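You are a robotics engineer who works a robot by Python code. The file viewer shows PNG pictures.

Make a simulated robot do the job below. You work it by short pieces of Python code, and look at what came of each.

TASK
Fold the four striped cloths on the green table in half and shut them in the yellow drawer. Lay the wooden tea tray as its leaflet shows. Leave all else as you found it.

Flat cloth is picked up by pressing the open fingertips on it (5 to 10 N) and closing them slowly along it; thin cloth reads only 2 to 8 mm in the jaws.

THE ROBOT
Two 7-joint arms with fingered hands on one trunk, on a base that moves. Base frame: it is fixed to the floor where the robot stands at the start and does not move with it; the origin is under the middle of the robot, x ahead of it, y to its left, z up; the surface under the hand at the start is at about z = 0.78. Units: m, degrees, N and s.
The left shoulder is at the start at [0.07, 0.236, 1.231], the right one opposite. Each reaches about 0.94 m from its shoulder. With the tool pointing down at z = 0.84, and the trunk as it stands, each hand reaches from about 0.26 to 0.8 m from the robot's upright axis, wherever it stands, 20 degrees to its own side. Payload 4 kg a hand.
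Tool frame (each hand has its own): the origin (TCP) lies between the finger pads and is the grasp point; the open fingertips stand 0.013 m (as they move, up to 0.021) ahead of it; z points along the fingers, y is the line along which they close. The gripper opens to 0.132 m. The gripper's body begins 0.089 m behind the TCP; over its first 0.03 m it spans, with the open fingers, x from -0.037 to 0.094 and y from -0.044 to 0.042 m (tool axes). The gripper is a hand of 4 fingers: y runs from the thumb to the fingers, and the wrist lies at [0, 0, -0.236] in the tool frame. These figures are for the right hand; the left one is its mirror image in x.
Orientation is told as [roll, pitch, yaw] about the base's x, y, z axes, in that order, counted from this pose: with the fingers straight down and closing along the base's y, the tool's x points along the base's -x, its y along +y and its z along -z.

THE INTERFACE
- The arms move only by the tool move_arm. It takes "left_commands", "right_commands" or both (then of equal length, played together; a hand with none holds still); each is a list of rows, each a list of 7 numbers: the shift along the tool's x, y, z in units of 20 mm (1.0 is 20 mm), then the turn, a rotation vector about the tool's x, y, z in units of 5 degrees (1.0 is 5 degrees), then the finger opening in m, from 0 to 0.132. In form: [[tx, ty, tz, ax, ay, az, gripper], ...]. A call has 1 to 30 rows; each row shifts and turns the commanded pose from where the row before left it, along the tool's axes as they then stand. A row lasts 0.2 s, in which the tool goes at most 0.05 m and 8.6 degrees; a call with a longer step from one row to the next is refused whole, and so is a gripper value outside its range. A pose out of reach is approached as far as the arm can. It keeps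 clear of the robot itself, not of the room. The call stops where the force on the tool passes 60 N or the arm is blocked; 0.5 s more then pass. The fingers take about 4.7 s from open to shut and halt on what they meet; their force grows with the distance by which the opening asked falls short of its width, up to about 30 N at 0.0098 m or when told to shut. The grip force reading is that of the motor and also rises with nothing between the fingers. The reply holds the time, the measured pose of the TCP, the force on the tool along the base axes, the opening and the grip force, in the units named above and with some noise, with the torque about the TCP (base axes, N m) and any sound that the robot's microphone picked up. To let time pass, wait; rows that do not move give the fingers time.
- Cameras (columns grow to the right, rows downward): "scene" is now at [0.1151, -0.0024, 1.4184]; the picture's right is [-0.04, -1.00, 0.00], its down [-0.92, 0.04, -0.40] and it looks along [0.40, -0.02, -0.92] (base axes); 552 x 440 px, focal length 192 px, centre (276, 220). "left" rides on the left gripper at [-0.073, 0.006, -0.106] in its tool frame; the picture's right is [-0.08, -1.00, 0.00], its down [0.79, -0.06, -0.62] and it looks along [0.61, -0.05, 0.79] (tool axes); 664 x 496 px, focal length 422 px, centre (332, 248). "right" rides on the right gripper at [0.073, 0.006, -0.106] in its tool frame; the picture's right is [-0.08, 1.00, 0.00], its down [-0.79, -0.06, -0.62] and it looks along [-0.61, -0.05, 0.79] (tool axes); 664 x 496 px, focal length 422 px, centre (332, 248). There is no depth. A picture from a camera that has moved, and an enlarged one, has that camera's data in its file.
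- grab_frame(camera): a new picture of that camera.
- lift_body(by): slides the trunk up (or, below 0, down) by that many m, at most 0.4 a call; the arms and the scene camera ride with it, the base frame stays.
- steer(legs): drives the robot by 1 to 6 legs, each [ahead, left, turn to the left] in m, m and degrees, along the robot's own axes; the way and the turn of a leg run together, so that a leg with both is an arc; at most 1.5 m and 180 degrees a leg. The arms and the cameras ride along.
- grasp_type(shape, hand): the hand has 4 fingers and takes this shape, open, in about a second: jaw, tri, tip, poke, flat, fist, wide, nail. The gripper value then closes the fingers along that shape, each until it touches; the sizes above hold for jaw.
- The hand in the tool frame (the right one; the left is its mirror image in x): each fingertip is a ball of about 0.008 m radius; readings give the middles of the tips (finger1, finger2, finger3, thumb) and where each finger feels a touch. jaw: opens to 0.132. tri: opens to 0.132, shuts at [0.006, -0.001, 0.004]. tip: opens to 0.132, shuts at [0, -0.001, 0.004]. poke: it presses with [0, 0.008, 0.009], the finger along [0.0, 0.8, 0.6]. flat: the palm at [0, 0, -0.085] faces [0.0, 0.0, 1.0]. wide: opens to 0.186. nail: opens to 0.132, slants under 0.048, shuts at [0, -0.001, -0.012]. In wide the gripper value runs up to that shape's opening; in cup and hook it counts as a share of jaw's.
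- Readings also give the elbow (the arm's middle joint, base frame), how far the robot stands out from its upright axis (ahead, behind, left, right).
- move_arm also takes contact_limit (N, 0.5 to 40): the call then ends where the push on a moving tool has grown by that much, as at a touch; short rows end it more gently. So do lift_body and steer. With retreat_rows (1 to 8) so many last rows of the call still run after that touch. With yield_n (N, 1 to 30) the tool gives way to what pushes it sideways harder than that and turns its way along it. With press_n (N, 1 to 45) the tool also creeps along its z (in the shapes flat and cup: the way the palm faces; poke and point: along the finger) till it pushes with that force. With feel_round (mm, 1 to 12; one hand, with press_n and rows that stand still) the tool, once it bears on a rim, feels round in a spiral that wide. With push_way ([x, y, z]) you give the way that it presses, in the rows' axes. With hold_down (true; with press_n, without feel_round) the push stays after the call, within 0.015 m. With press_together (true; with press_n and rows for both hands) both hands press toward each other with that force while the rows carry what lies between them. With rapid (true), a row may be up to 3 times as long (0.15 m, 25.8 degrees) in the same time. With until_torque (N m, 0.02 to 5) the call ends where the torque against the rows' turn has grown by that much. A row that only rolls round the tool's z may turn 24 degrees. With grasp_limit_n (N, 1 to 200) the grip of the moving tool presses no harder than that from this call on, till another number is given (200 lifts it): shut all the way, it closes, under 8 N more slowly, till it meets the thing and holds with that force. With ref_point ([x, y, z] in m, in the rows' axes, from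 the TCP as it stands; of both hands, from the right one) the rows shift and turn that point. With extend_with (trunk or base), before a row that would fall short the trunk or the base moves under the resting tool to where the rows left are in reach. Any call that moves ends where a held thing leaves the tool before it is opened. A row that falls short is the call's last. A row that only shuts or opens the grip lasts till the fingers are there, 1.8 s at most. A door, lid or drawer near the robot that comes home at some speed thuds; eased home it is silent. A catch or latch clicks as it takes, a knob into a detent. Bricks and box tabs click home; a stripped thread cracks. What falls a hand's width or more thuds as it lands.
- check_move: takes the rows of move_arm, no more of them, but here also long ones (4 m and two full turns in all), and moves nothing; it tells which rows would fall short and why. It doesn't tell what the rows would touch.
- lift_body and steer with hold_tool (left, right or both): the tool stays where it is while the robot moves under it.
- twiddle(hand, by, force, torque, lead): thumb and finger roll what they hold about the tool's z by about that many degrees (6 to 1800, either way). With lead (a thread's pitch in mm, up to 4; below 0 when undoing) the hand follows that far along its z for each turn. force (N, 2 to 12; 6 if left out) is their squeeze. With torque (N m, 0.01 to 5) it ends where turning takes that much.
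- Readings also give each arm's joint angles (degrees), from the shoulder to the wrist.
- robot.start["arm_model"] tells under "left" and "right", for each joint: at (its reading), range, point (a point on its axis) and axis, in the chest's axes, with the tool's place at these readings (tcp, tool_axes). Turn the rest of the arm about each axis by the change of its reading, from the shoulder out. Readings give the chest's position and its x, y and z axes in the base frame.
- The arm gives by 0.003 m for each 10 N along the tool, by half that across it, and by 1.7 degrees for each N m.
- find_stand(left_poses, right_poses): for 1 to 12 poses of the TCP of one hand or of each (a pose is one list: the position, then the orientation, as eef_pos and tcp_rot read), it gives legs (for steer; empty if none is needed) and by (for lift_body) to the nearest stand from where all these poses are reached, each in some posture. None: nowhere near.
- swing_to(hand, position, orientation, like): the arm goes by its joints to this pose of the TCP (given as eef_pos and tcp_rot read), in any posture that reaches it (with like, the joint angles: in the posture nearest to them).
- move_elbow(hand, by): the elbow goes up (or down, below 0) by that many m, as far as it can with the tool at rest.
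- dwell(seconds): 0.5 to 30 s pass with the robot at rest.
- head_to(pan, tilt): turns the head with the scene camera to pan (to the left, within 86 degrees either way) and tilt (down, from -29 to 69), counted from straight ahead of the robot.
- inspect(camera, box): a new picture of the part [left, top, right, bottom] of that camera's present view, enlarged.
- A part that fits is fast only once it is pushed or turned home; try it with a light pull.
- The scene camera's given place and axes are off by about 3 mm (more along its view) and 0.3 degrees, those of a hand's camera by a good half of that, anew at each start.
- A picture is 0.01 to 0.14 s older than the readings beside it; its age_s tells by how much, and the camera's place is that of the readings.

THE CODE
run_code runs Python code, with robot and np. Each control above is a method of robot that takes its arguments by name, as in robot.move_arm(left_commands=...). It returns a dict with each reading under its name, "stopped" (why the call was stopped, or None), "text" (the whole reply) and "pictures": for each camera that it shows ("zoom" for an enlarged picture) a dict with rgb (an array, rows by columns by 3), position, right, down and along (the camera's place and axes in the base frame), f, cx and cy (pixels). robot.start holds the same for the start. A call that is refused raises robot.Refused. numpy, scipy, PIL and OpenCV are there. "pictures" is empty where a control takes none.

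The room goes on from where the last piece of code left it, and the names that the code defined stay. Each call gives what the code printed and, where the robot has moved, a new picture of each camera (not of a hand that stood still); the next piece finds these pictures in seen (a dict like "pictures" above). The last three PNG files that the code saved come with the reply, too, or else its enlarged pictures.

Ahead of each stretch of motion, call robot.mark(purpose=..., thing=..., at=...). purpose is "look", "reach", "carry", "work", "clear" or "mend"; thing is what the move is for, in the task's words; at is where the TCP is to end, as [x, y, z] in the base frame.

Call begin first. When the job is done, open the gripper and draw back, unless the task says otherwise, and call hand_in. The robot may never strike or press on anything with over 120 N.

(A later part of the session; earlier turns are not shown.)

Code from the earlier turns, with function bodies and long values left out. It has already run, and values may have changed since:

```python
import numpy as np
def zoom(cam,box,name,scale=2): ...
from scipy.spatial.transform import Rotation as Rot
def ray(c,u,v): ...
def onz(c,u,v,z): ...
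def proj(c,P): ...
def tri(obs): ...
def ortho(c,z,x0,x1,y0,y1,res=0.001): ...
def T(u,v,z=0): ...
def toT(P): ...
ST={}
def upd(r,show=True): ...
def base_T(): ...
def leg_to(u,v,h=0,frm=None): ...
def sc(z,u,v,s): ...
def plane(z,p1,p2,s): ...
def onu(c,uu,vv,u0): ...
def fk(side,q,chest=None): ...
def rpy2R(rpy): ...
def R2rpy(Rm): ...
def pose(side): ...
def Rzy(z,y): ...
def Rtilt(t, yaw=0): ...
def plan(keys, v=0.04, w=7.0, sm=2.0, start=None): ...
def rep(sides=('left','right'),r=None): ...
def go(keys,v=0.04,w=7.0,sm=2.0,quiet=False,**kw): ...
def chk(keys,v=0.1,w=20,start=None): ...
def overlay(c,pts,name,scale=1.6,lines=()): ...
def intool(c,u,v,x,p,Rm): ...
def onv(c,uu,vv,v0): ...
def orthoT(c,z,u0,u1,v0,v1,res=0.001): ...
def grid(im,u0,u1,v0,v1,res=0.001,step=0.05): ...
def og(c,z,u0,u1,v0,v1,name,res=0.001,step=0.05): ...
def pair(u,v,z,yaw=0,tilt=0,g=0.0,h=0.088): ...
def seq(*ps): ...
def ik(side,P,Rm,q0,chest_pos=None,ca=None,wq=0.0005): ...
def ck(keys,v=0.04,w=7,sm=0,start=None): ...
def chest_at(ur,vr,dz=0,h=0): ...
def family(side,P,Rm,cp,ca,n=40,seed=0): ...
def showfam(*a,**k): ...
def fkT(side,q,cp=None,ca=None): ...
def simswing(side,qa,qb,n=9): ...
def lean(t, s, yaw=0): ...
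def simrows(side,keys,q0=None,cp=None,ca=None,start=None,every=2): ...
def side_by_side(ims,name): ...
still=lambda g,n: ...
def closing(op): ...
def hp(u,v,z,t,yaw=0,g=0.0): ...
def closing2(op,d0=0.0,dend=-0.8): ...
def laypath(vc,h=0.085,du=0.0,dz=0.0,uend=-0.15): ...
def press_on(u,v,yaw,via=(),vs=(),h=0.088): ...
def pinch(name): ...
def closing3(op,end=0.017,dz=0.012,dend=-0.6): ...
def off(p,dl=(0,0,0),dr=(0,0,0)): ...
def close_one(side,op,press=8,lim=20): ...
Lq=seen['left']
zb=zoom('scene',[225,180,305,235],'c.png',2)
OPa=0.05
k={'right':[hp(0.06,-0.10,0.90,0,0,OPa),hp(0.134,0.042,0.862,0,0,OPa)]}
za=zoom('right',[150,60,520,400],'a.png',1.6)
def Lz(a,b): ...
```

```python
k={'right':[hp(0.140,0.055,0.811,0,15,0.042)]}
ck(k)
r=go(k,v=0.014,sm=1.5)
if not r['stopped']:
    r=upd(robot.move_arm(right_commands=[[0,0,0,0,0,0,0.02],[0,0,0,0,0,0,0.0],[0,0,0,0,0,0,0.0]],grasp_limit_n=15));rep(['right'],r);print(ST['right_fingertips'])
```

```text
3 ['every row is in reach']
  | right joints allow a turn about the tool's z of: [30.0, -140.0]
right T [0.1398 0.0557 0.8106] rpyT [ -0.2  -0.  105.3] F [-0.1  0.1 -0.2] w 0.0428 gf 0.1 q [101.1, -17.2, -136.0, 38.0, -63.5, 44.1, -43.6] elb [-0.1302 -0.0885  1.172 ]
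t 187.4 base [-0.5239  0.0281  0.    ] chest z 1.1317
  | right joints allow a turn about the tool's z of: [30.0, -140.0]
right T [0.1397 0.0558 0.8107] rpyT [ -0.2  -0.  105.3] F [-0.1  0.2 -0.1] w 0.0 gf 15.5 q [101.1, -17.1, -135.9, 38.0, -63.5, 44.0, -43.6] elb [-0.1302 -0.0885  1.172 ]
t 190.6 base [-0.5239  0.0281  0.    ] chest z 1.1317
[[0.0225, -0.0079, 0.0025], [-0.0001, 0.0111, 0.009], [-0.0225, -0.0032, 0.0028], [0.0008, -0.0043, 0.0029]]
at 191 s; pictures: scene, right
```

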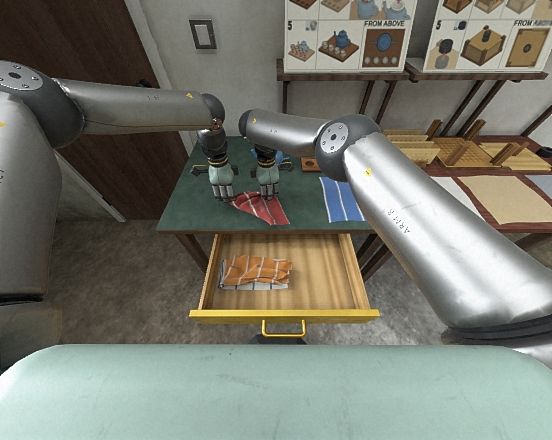

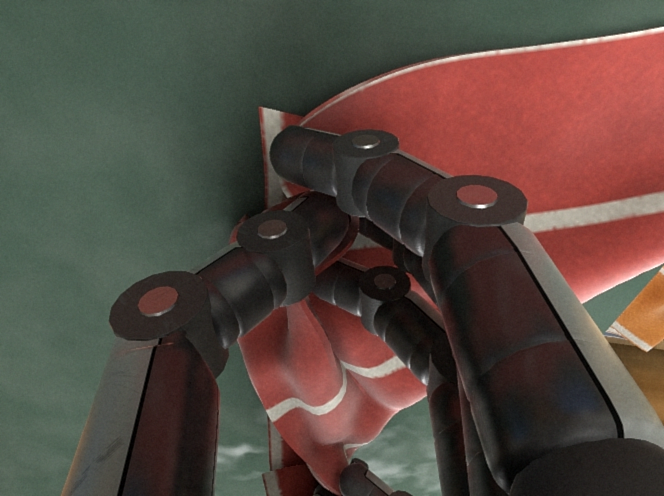

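```python
h=0.074
k={'left':[hp(0.11,0.195,0.87,0),hp(0.07,0.15,0.97,8),hp(0.02,0.06+h,1.035,15)],
   'right':[hp(0.13,0.050,0.855,0,8),hp(0.075,0.004,0.965,8),hp(0.02,0.06-h,1.035,15)]}
ck(k)
r=go(k,v=[0.012,0.025,0.025],sm=2)
zs=zoom('scene',[190,100,350,250],'a.png',2)
```

```text
7 ['every row is in reach']
  | left joints allow a turn about the tool's z of: [170.0, -180.0]
  | right joints allow a turn about the tool's z of: [180.0, -180.0]
left T [0.0188 0.1314 1.0355] rpyT [-15.    0.1  90. ] F [ 0.1  0.2 -0.6] w 0.0043 gf 14.5 q [137.5, 24.3, -115.2, 106.9, -70.8, 24.8, -9.6] elb [-0.2224  0.3759  1.3641]
right T [ 0.0213 -0.0148  1.034 ] rpyT [-15.1  -0.3  89.8] F [-0.8  0.4 -0.6] w 0.0 gf 15.0 q [136.3, 14.1, -113.6, 100.9, -68.9, 26.5, -4.2] elb [-0.2066 -0.2691  1.3709]
t 195.2 base [-0.5239  0.0281  0.    ] chest z 1.131
at 195 s; pictures: scene, right, left, a.png
```

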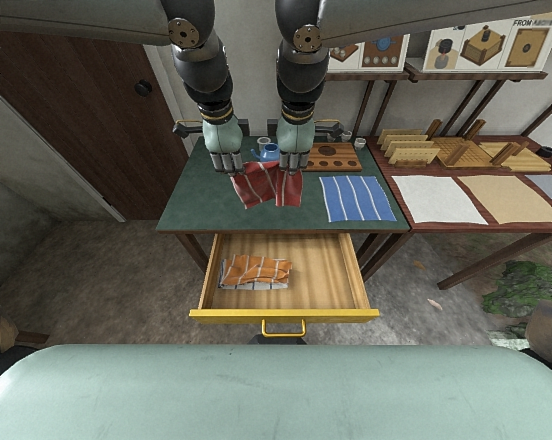

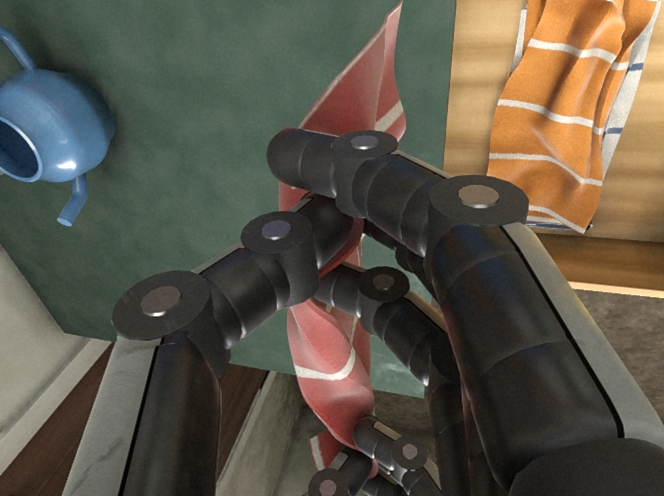

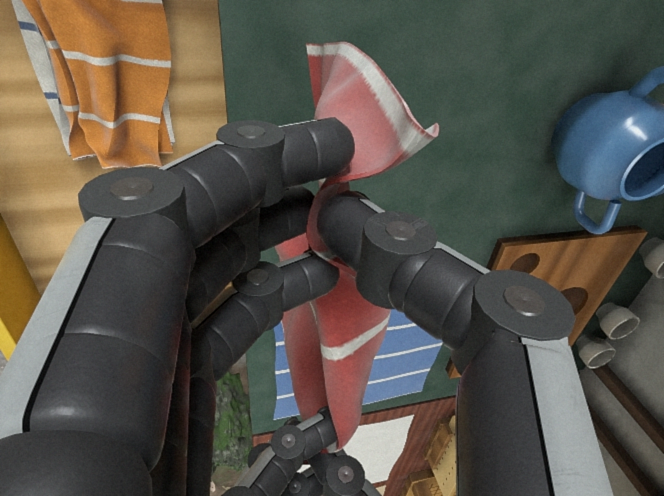

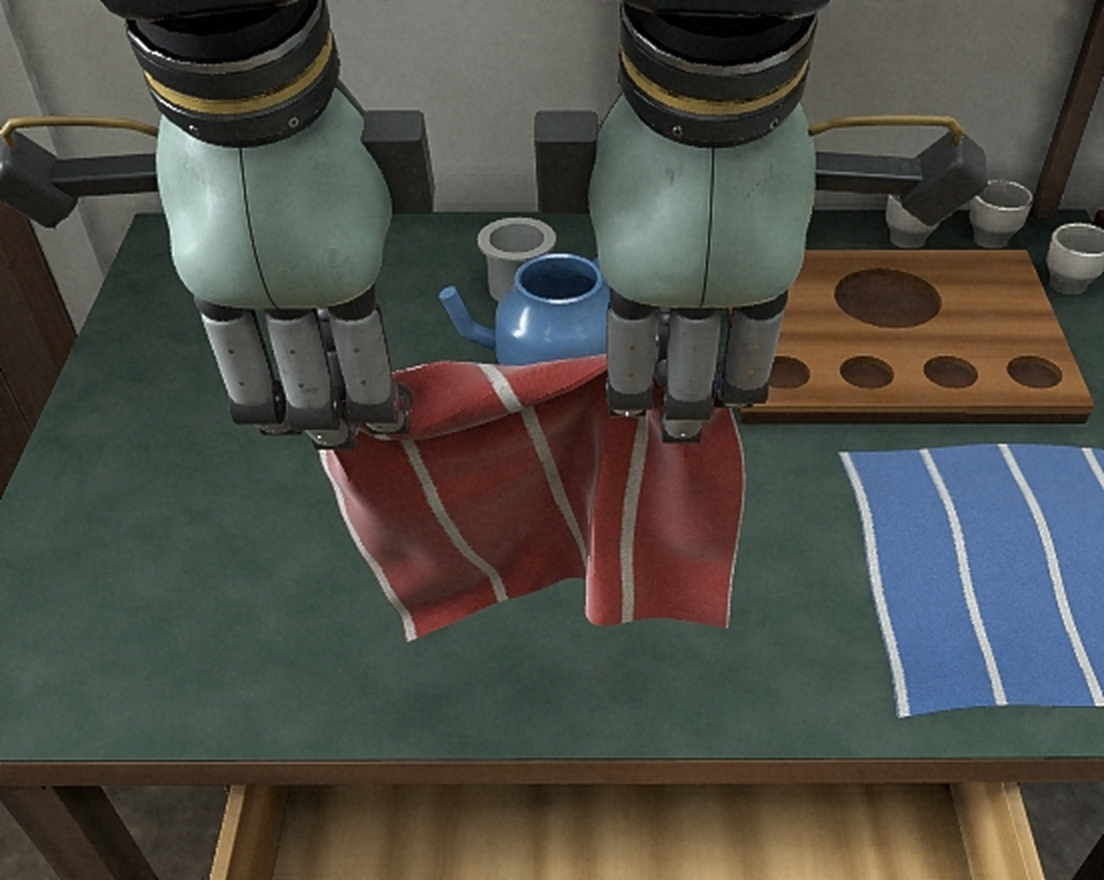

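```python
Lq=seen['left'];Rq=seen['right']
for nm,o in {'B':[(Rq,403,2),sc(zs,728,629,2)],'D':[(Lq,307,44),sc(zs,408,641,2)],'E':[(Lq,437,124),(Rq,316,435)]}.items():
    X,e=tri(o);print(nm,toT(X),np.round(e,4))
za=zoom('right',[220,230,460,496],'b.png',1.6)
za=zoom('left',[220,230,460,496],'c.png',1.6)
```

```text
B [ 0.0209 -0.0512  0.8714] [0.0029 0.0029]
D [0.0574 0.1327 0.8181] [0.0006 0.0006]
E [0.0527 0.1558 1.019 ] [0.0029 0.0029]
at 197 s; pictures: b.png, c.png
```

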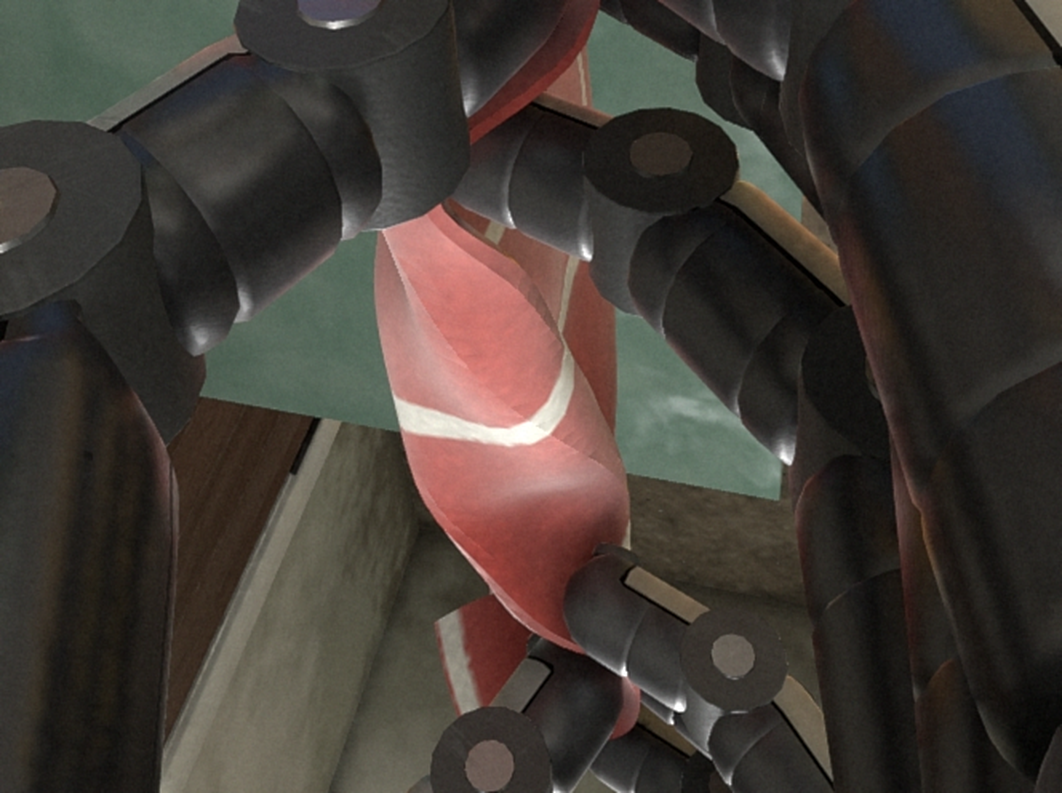

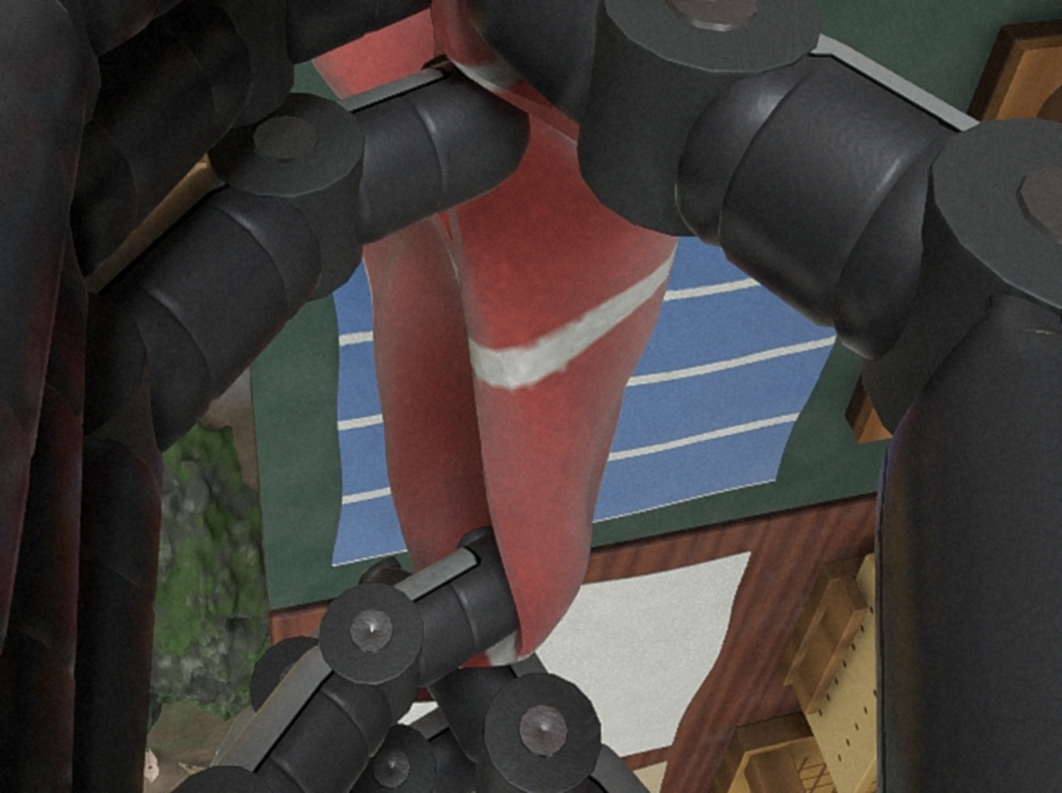

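```python
h=0.077;vc=0.05
k={'left':[hp(-0.02,vc+h,1.025,18)],'right':[hp(-0.02,vc-h,0.968,18)]}
r=go(k,v=0.02,sm=2)
zs=zoom('scene',[190,110,350,260],'a.png',2)
```

```text
| left joints allow a turn about the tool's z of: [180.0, -170.0]
  | right joints allow a turn about the tool's z of: [170.0, -190.0]
left T [-0.0198  0.1282  1.025 ] rpyT [-17.7   0.   90.1] F [ 0.2 -0.8 -1. ] w 0.0043 gf 14.9 q [138.4, 26.9, -112.1, 117.8, -70.9, 20.5, -0.9] elb [-0.2305  0.39    1.3649]
right T [-0.0209 -0.0261  0.9686] rpyT [-17.5  -0.1  89.9] F [-0.8  1.5  0.1] w 0.0 gf 14.4 q [132.9, 17.6, -113.7, 116.6, -65.4, 14.6, 7.2] elb [-0.1963 -0.29    1.353 ]
t 199.2 base [-0.5239  0.0281  0.    ] chest z 1.131
at 199 s; pictures: scene, right, left, a.png
```

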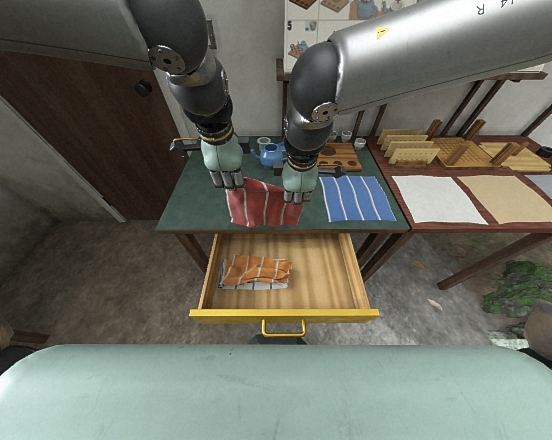

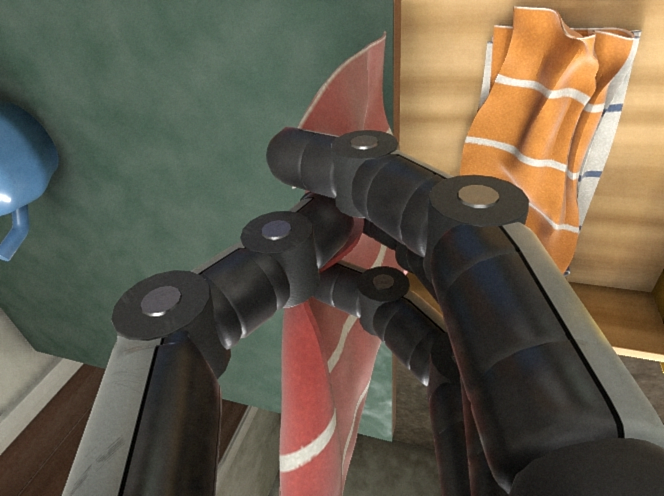

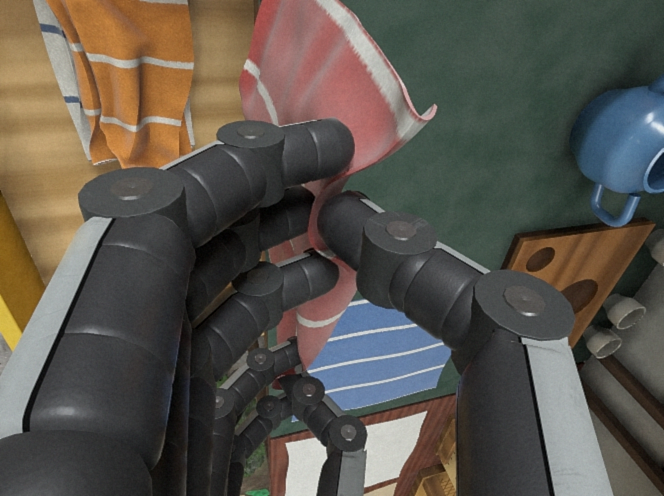

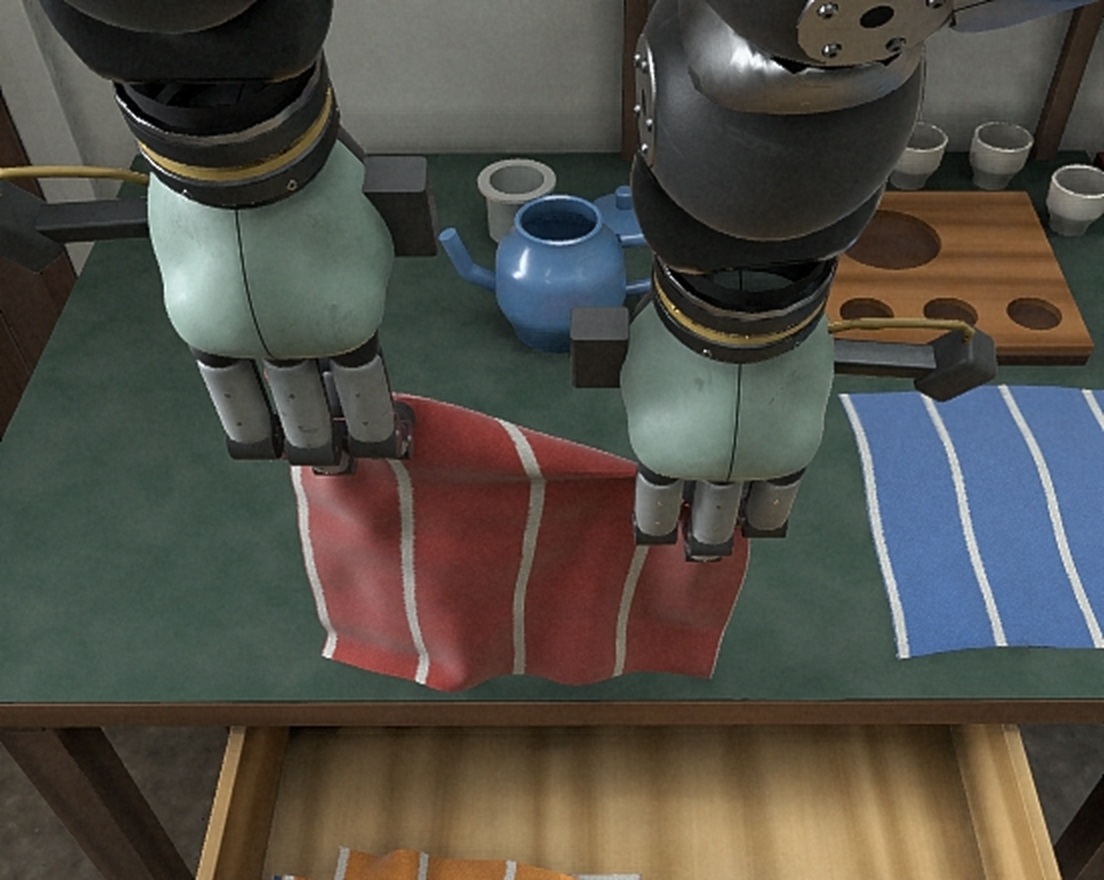

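```python
vl,vr=-0.025,-0.179
def two(u,zl,t,ul=0.0,dzr=0.056): return {'left':hp(u+ul,vl,zl,t),'right':hp(u,vr,zl-dzr,t)}
k=seq(two(-0.055,1.0,18),two(-0.05,0.92,20),two(-0.043,0.875,20),two(-0.11,0.806,17),two(-0.178,0.746,4))
for s in k: simrows(s,k[s],every=4)
ck(k)
robot.mark(purpose='work',thing='red striped cloth',at=list(k['right'][-1][0]))
r=go(k,v=[0.025,0.02,0.015,0.014,0.014],w=4,sm=2)
zs=zoom('scene',[255,215,385,320],'a.png',2)
```

```text
[-0.0285  0.0904  1.0188] [ 137.   21. -110.  116.  -70.   20.    3.] 0.0
   [-0.0527 -0.025   0.9627] [ 130.    3. -108.  110.  -67.   15.   17.] 0.0
   [-0.091  -0.025   0.8255] [ 117.   -4. -116.  115.  -62.   -2.   27.] 0.0
   [-0.178 -0.025  0.746] [ 107.   -6. -119.  116.  -58.   -1.   28.] 0.0
   [-0.0293 -0.064   0.9625] [ 133.   23. -116.  121.  -65.   13.    5.] 0.0
   [-0.0526 -0.179   0.9063] [ 132.   43. -126.  134.  -65.   -0.   -5.] 0.0
   [-0.0911 -0.179   0.7694] [ 114.   40. -134.  135.  -56.  -23.   -4.] 0.0
   [-0.178 -0.179  0.69 ] [ 102.   37. -137.  133.  -52.  -22.   -5.] 0.0
12 ['every row is in reach']
  | left joints allow a turn about the tool's z of: [170.0, -150.0]
  | right joints allow a turn about the tool's z of: [180.0, -170.0]
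left T [-0.1764 -0.0255  0.7451] rpyT [-4.  -0.1 90. ] F [-0.3 -2.5 -1.6] w 0.0043 gf 14.8 q [107.1, -6.1, -118.7, 116.6, -57.6, -1.1, 29.1] elb [-0.1214  0.1948  1.2182]
right T [-0.1761 -0.1816  0.6891] rpyT [-4.2  0.1 90.3] F [-0.9  2.9  0.7] w 0.0 gf 15.0 q [92.5, 44.2, -123.8, 133.1, -63.9, -24.2, -6.7] elb [-0.1862 -0.4357  1.125 ]
t 205.9 base [-0.5239  0.0281  0.    ] chest z 1.1309
at 206 s; pictures: scene, right, left, a.png
```

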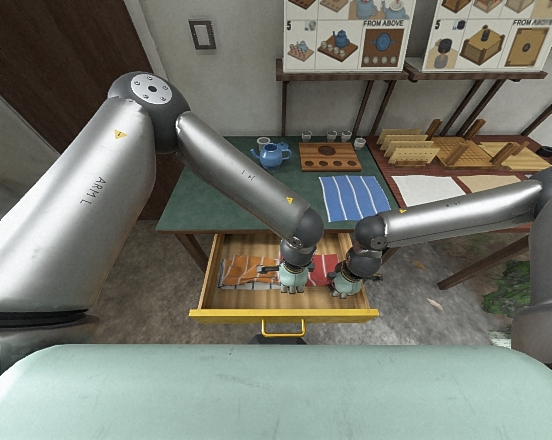

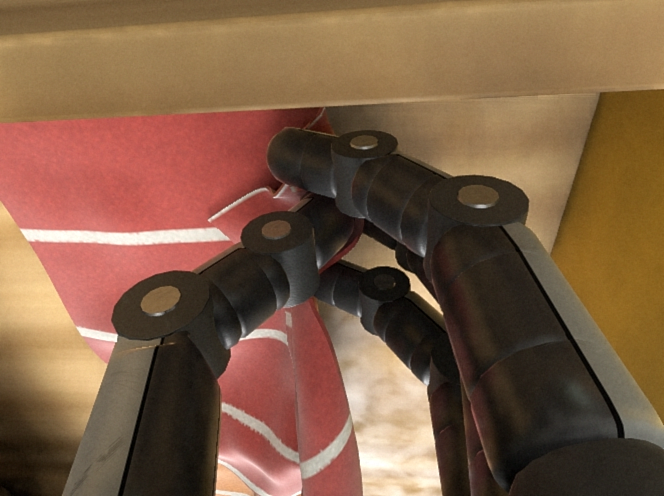

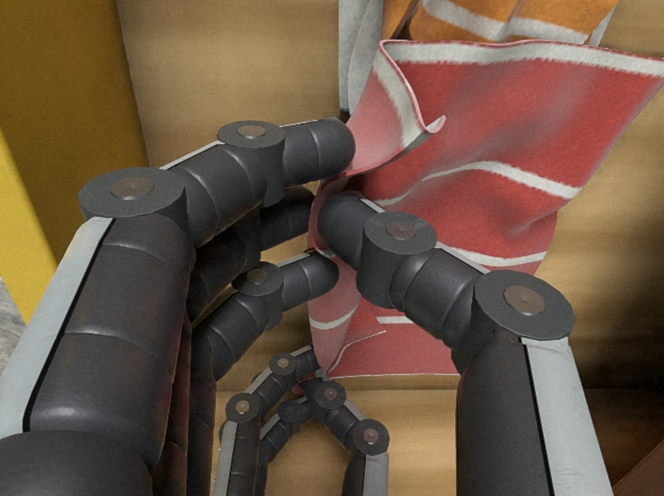

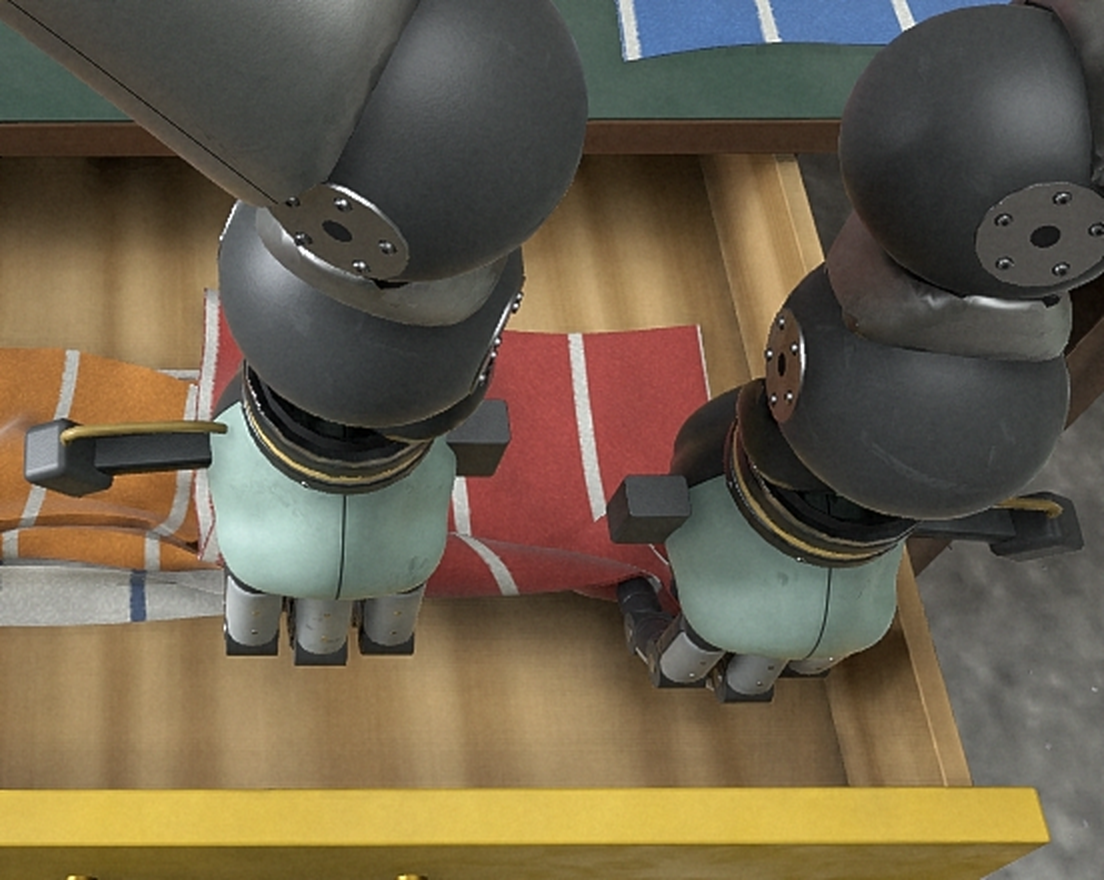

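```python
Lq=seen['left'];Rq=seen['right']
print('B',toT(onz(zs,699/2,325/2,0.659)),'D',toT(onz(zs,205/2,288/2,0.659)))
for nm,o in {'A':[(Rq,209,221),(Lq,386,331)],'A2':[(Rq,209,221),sc(zs,594,523,2)]}.items():
    X,e=tri(o);print(nm,toT(X),np.round(e,4))
og(zs,0.659,-0.25,0.02,-0.26,0.1,'a.png',0.0004,0.02)
za=zoom('right',[170,90,410,290],'b.png',1.6)
za=zoom('left',[270,290,470,420],'c.png',1.6)
```

```text
B [-0.0363 -0.2193  0.659 ] D [-0.0165  0.0123  0.659 ]
A [-0.1247 -0.167   0.6658] [0.0009 0.0009]
A2 [-0.1237 -0.158   0.6512] [0.0047 0.0047]
at 206 s; pictures: a.png, b.png, c.png
```

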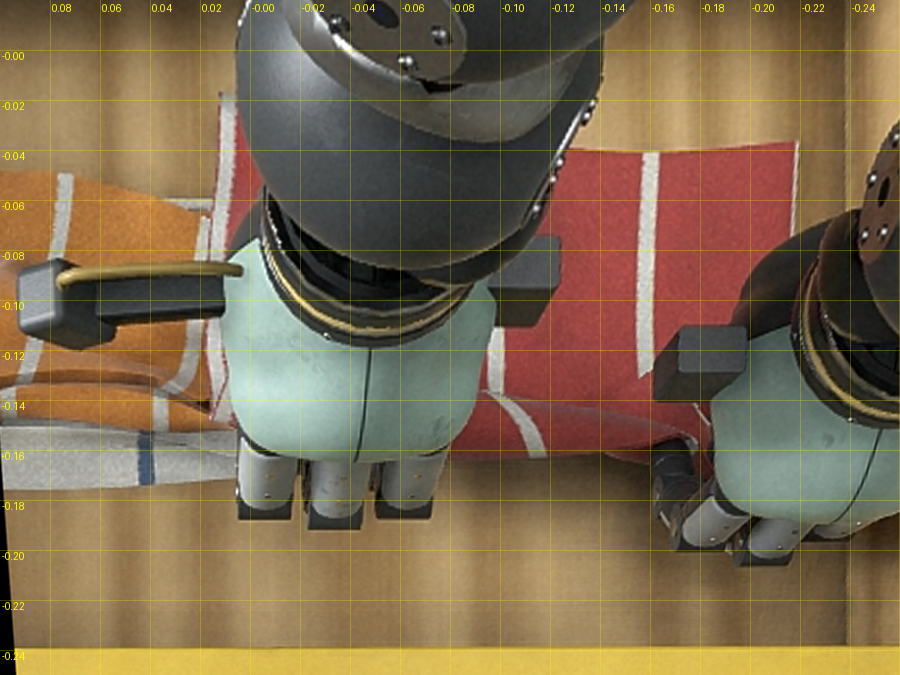

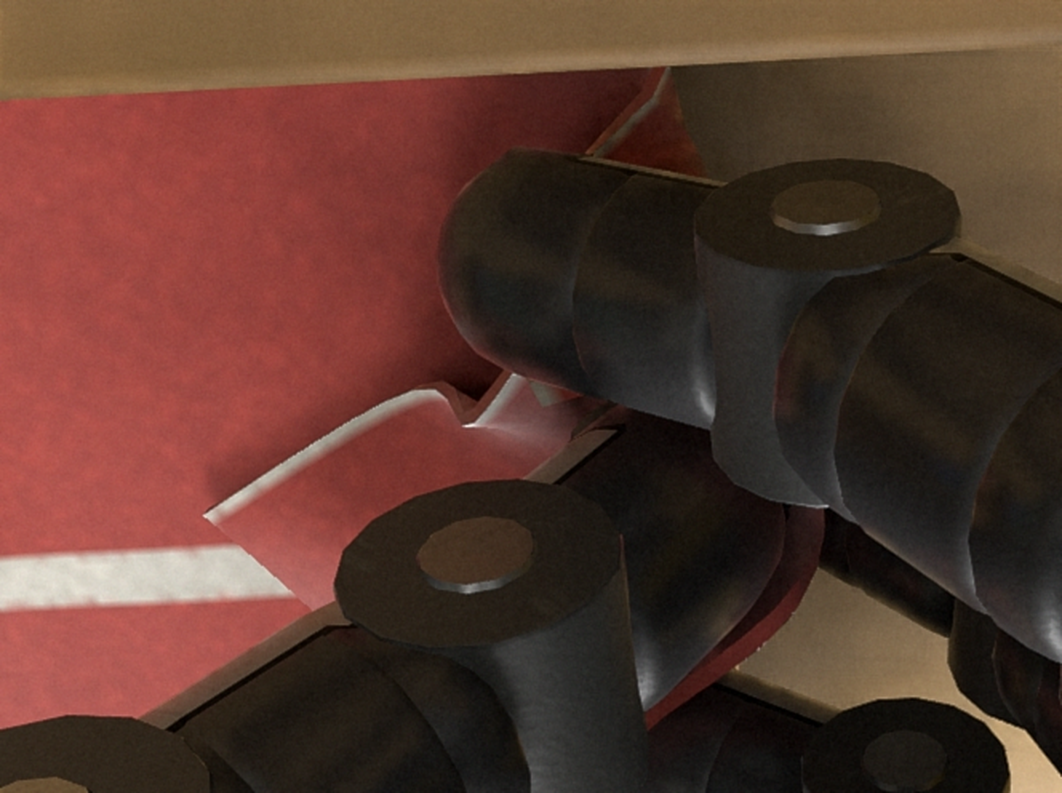

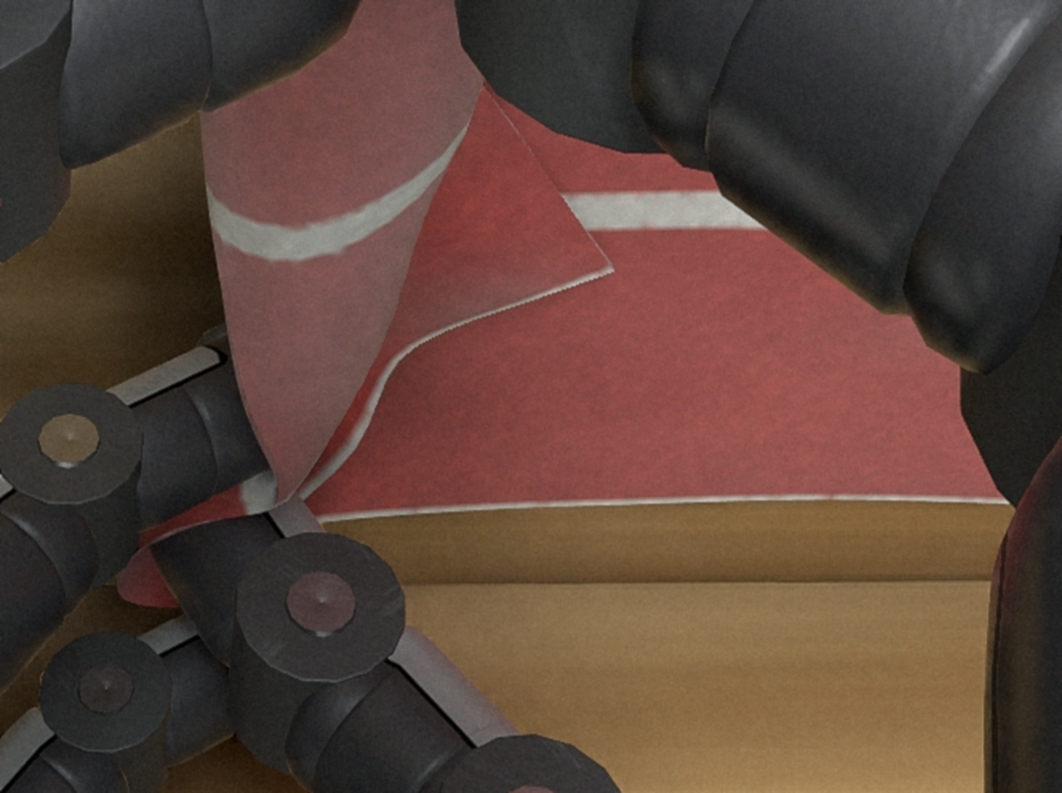

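```python
r=go({'right':[hp(-0.176,-0.181,0.692,2,0,0.04)]},v=0.002,sm=1)
r=upd(robot.move_arm(right_commands=still(0.04,1)))
Rq=robot.grab_frame(camera='right')['pictures']['right']
im=grid(orthoT(Rq,0.663,-0.24,-0.06,-0.26,-0.06,0.00025),-0.24,-0.06,-0.26,-0.06,0.00025,0.02);im.save('a.png')
```

```text
| right joints allow a turn about the tool's z of: [180.0, -170.0]
right T [-0.176  -0.1796  0.6927] rpyT [-2.3  0.  89.9] F [-0.6  0.2 -0.1] w 0.0397 gf 0.0 q [93.1, 44.0, -123.0, 132.2, -64.5, -20.9, -6.6] elb [-0.1846 -0.4341  1.128 ]
t 207.5 base [-0.5239  0.0281  0.    ] chest z 1.1309
at 208 s; pictures: scene, right, a.png
```

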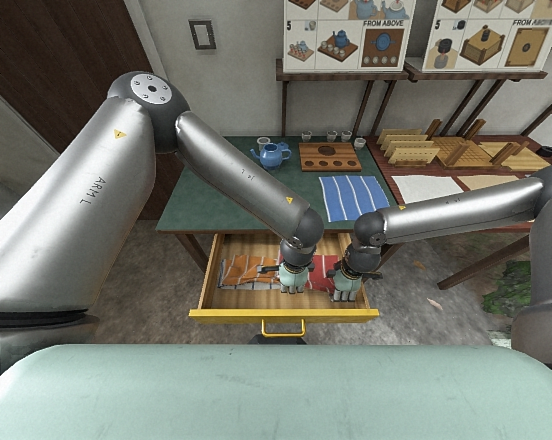

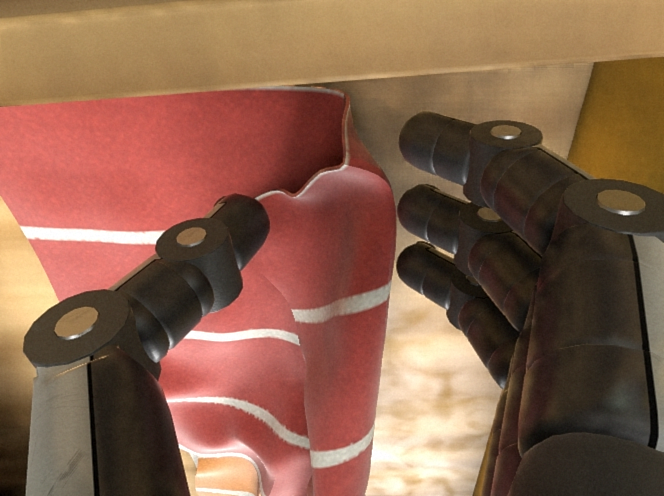

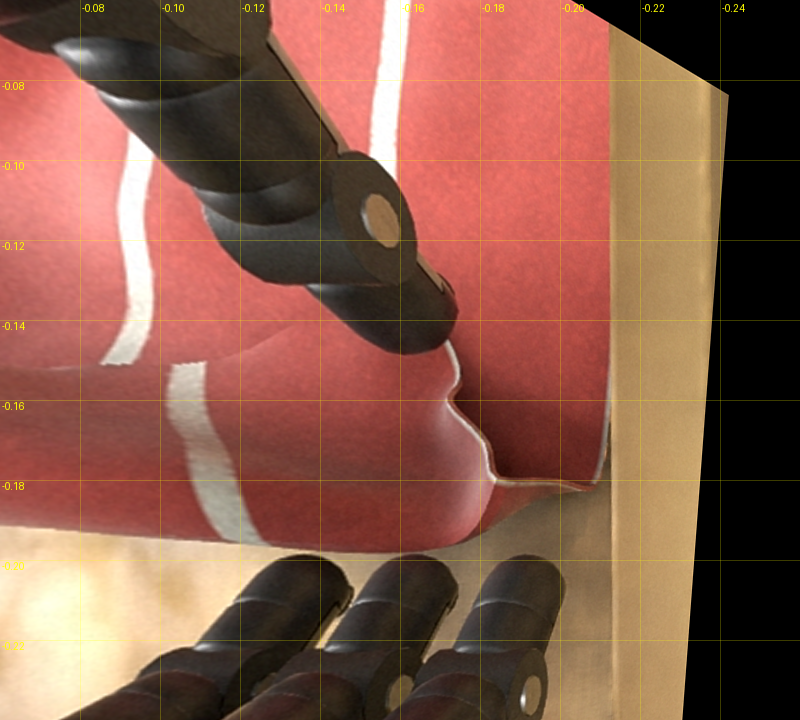

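```python
zl=zoom('left',[270,280,470,410],'c.png',1.6)
zs=zoom('scene',[300,245,370,305],'b.png',2)
```

```text
at 208 s; pictures: c.png, b.png
```

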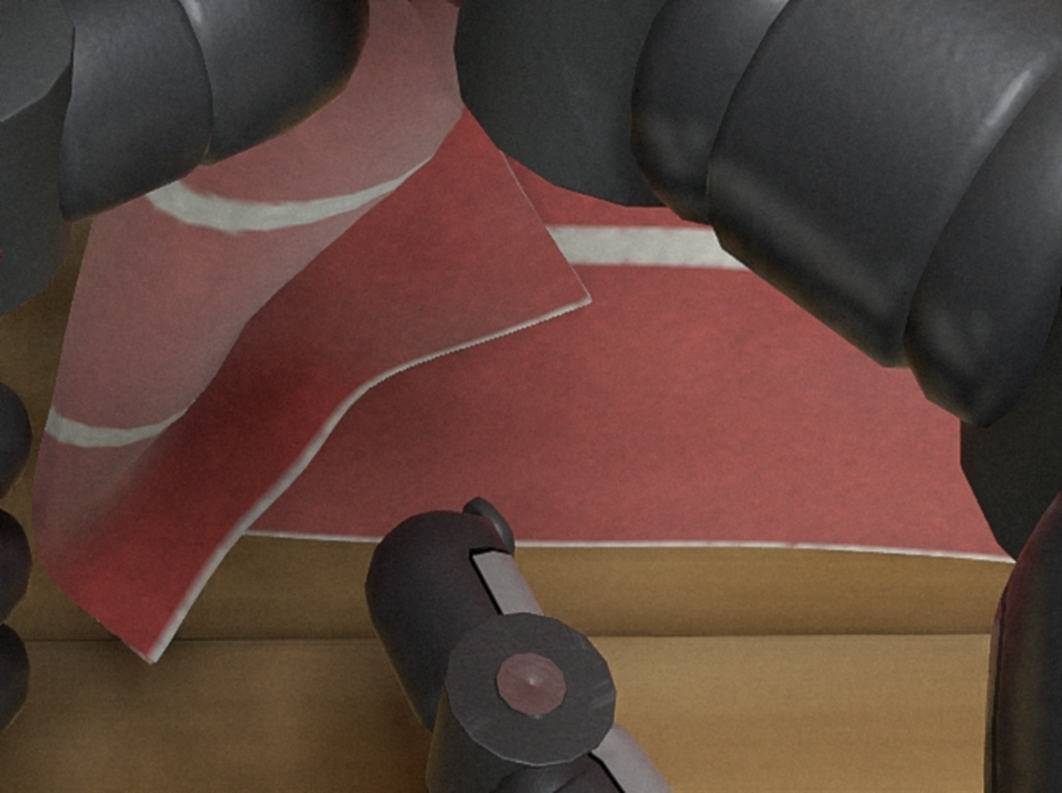

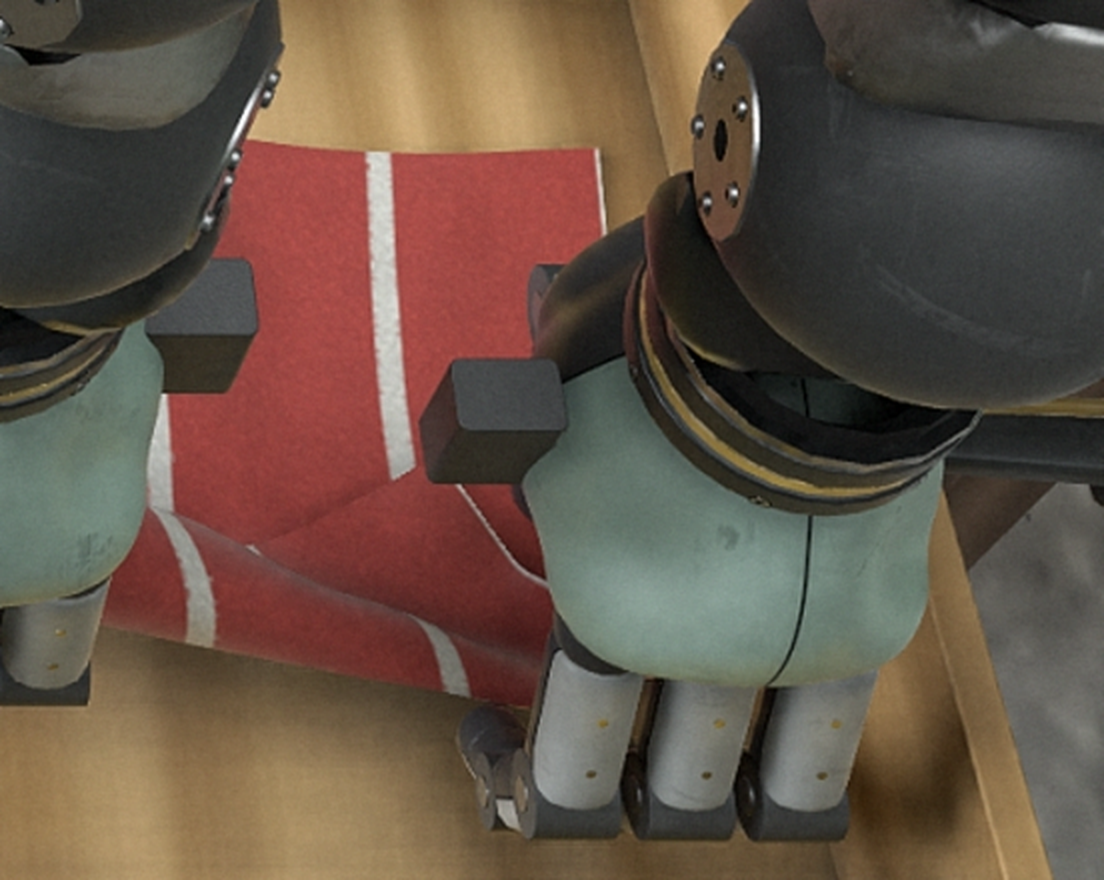

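```python
print('A',toT(onz(zl,591/1.6,300/1.6,0.665)))
def thumb_pose(u,v,z,t,g,yaw=0):
    Rm=Rtilt(t,yaw);return (T(u,v,z)-Rm@np.array([0,-(g/2+0.0097),0.004]),Rm,g)
k={'right':[thumb_pose(-0.146,-0.162,0.70,-8,0.04),thumb_pose(-0.146,-0.160,0.682,-12,0.04)]}
ck(k)
r=go(k,v=0.012,w=4,sm=1)
r=go({'right':[thumb_pose(-0.146,-0.160,0.664,-12,0.04)]},v=0.003,sm=0.5,contact_limit=2.5)
p,Rq_=pose('right');print('thumb',toT(p+Rq_@np.array(ST['right_fingertips'][3])))
```

```text
A [-0.1274 -0.1638  0.665 ]
3 ['every row is in reach']
  | right joints allow a turn about the tool's z of: [180.0, -160.0]
right T [-0.1735 -0.1604  0.6917] rpyT [12.2 -0.1 89.8] F [-0.5  0.2  0.1] w 0.0397 gf 0.1 q [92.2, 38.4, -119.7, 120.4, -66.6, -0.6, -10.8] elb [-0.1642 -0.4069  1.1272]
t 209.1 base [-0.5239  0.0281  0.    ] chest z 1.1309
STOPPED: stopped in row 6 (right hand): the force on the tool changed by as much as was asked; the commanded pose now lies on the row's line, as far along as the tool got
  | right joints allow a turn about the tool's z of: [180.0, -160.0]
  | stopped in row 6 (right hand): the force on the tool changed by as much as was asked; the commanded pose now lies on the row's line, as far along as the tool got
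right T [-0.175  -0.1592  0.6799] rpyT [12.  -0.1 89.8] F [-0.4 -0.4  0.7] w 0.0397 gf 0.1 q [91.3, 37.6, -121.0, 119.5, -65.0, -1.8, -11.2] elb [-0.1616 -0.4024  1.1221]
t 210.9 base [-0.5239  0.0281  0.    ] chest z 1.131
thumb [-0.1474 -0.1592  0.6712]
at 211 s; pictures: scene, right
```

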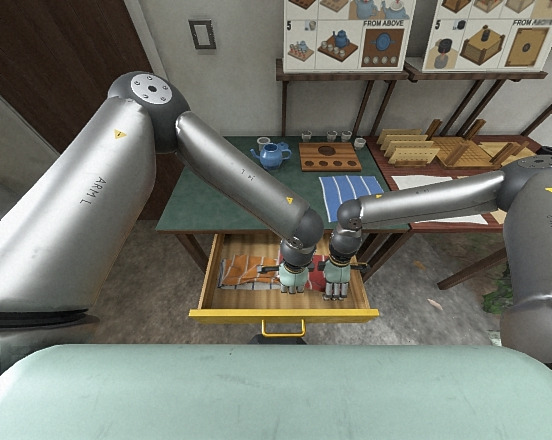

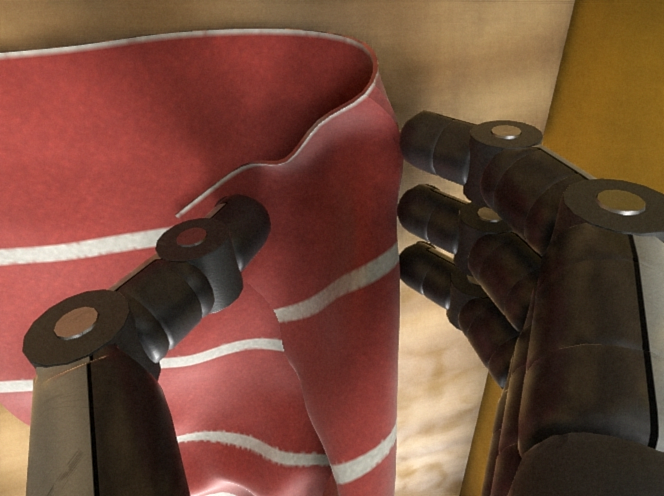

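```python
n=14;kr=[];kl=[]
Lp=np.array([[-0.176,-0.025,0.745,4],[-0.135,-0.029,0.738,8],[-0.095,-0.034,0.714,12],[-0.066,-0.037,0.694,14]])
kr.append(thumb_pose(-0.147,-0.159,0.6702,-12,0.04));kl.append(hp(*Lp[0]))
for i in range(1,n+1):
    s=i/n;g=0.04+0.056*s
    kr.append(thumb_pose(-0.147+0.097*s,-0.159-0.039*min(1,s*1.15),0.6702,-12+5*s,g))
    kl.append(hp(*[np.interp(s*3,[0,1,2,3],Lp[:,j]) for j in range(4)]))
def direct(keys):
    out={}
    for s,ks in keys.items():
        pp,Rp=pose(s);rows=[]
        for P,Rm,g in ks:
            rows.append([*map(float,Rp.T@(P-pp)/0.02),*map(float,np.degrees(Rot.from_matrix(Rp.T@Rm).as_rotvec())/5),float(g)]);pp,Rp=P,Rm
        out[s+'_commands']=rows
    return out
cmd=direct({'left':kl,'right':kr})
print(robot.check_move(**cmd)['text'].split('\n')[0])
robot.mark(purpose='work',thing='red striped cloth',at=list(kr[-1][0]))
r=upd(robot.move_arm(**cmd));rep(r=r)
p,Rq_=pose('right');print('thumb',toT(p+Rq_@np.array(ST['right_fingertips'][3])))
zs=zoom('scene',[255,215,385,320],'a.png',2)
```

```text
every row is in reach
  | left joints allow a turn about the tool's z of: [120.0, -170.0]
  | right joints allow a turn about the tool's z of: [200.0, -150.0]
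left T [-0.0663 -0.0365  0.6936] rpyT [-14.   -0.2  90.2] F [-0.1  0.  -0.6] w 0.0043 gf 15.4 q [99.1, -7.1, -124.0, 99.5, -57.9, -10.2, 15.4] elb [-0.1137  0.1891  1.165 ]
right T [-0.1063 -0.1982  0.681 ] rpyT [ 7.   0.4 90.1] F [-0.8 -0.1 -0.2] w 0.0952 gf 0.2 q [93.8, 41.0, -121.5, 111.9, -64.8, -1.6, -21.7] elb [-0.1732 -0.42    1.1311]
t 215.1 base [-0.5239  0.0281  0.    ] chest z 1.1282
thumb [-0.0499 -0.1983  0.6702]
at 215 s; pictures: scene, right, left, a.png
```

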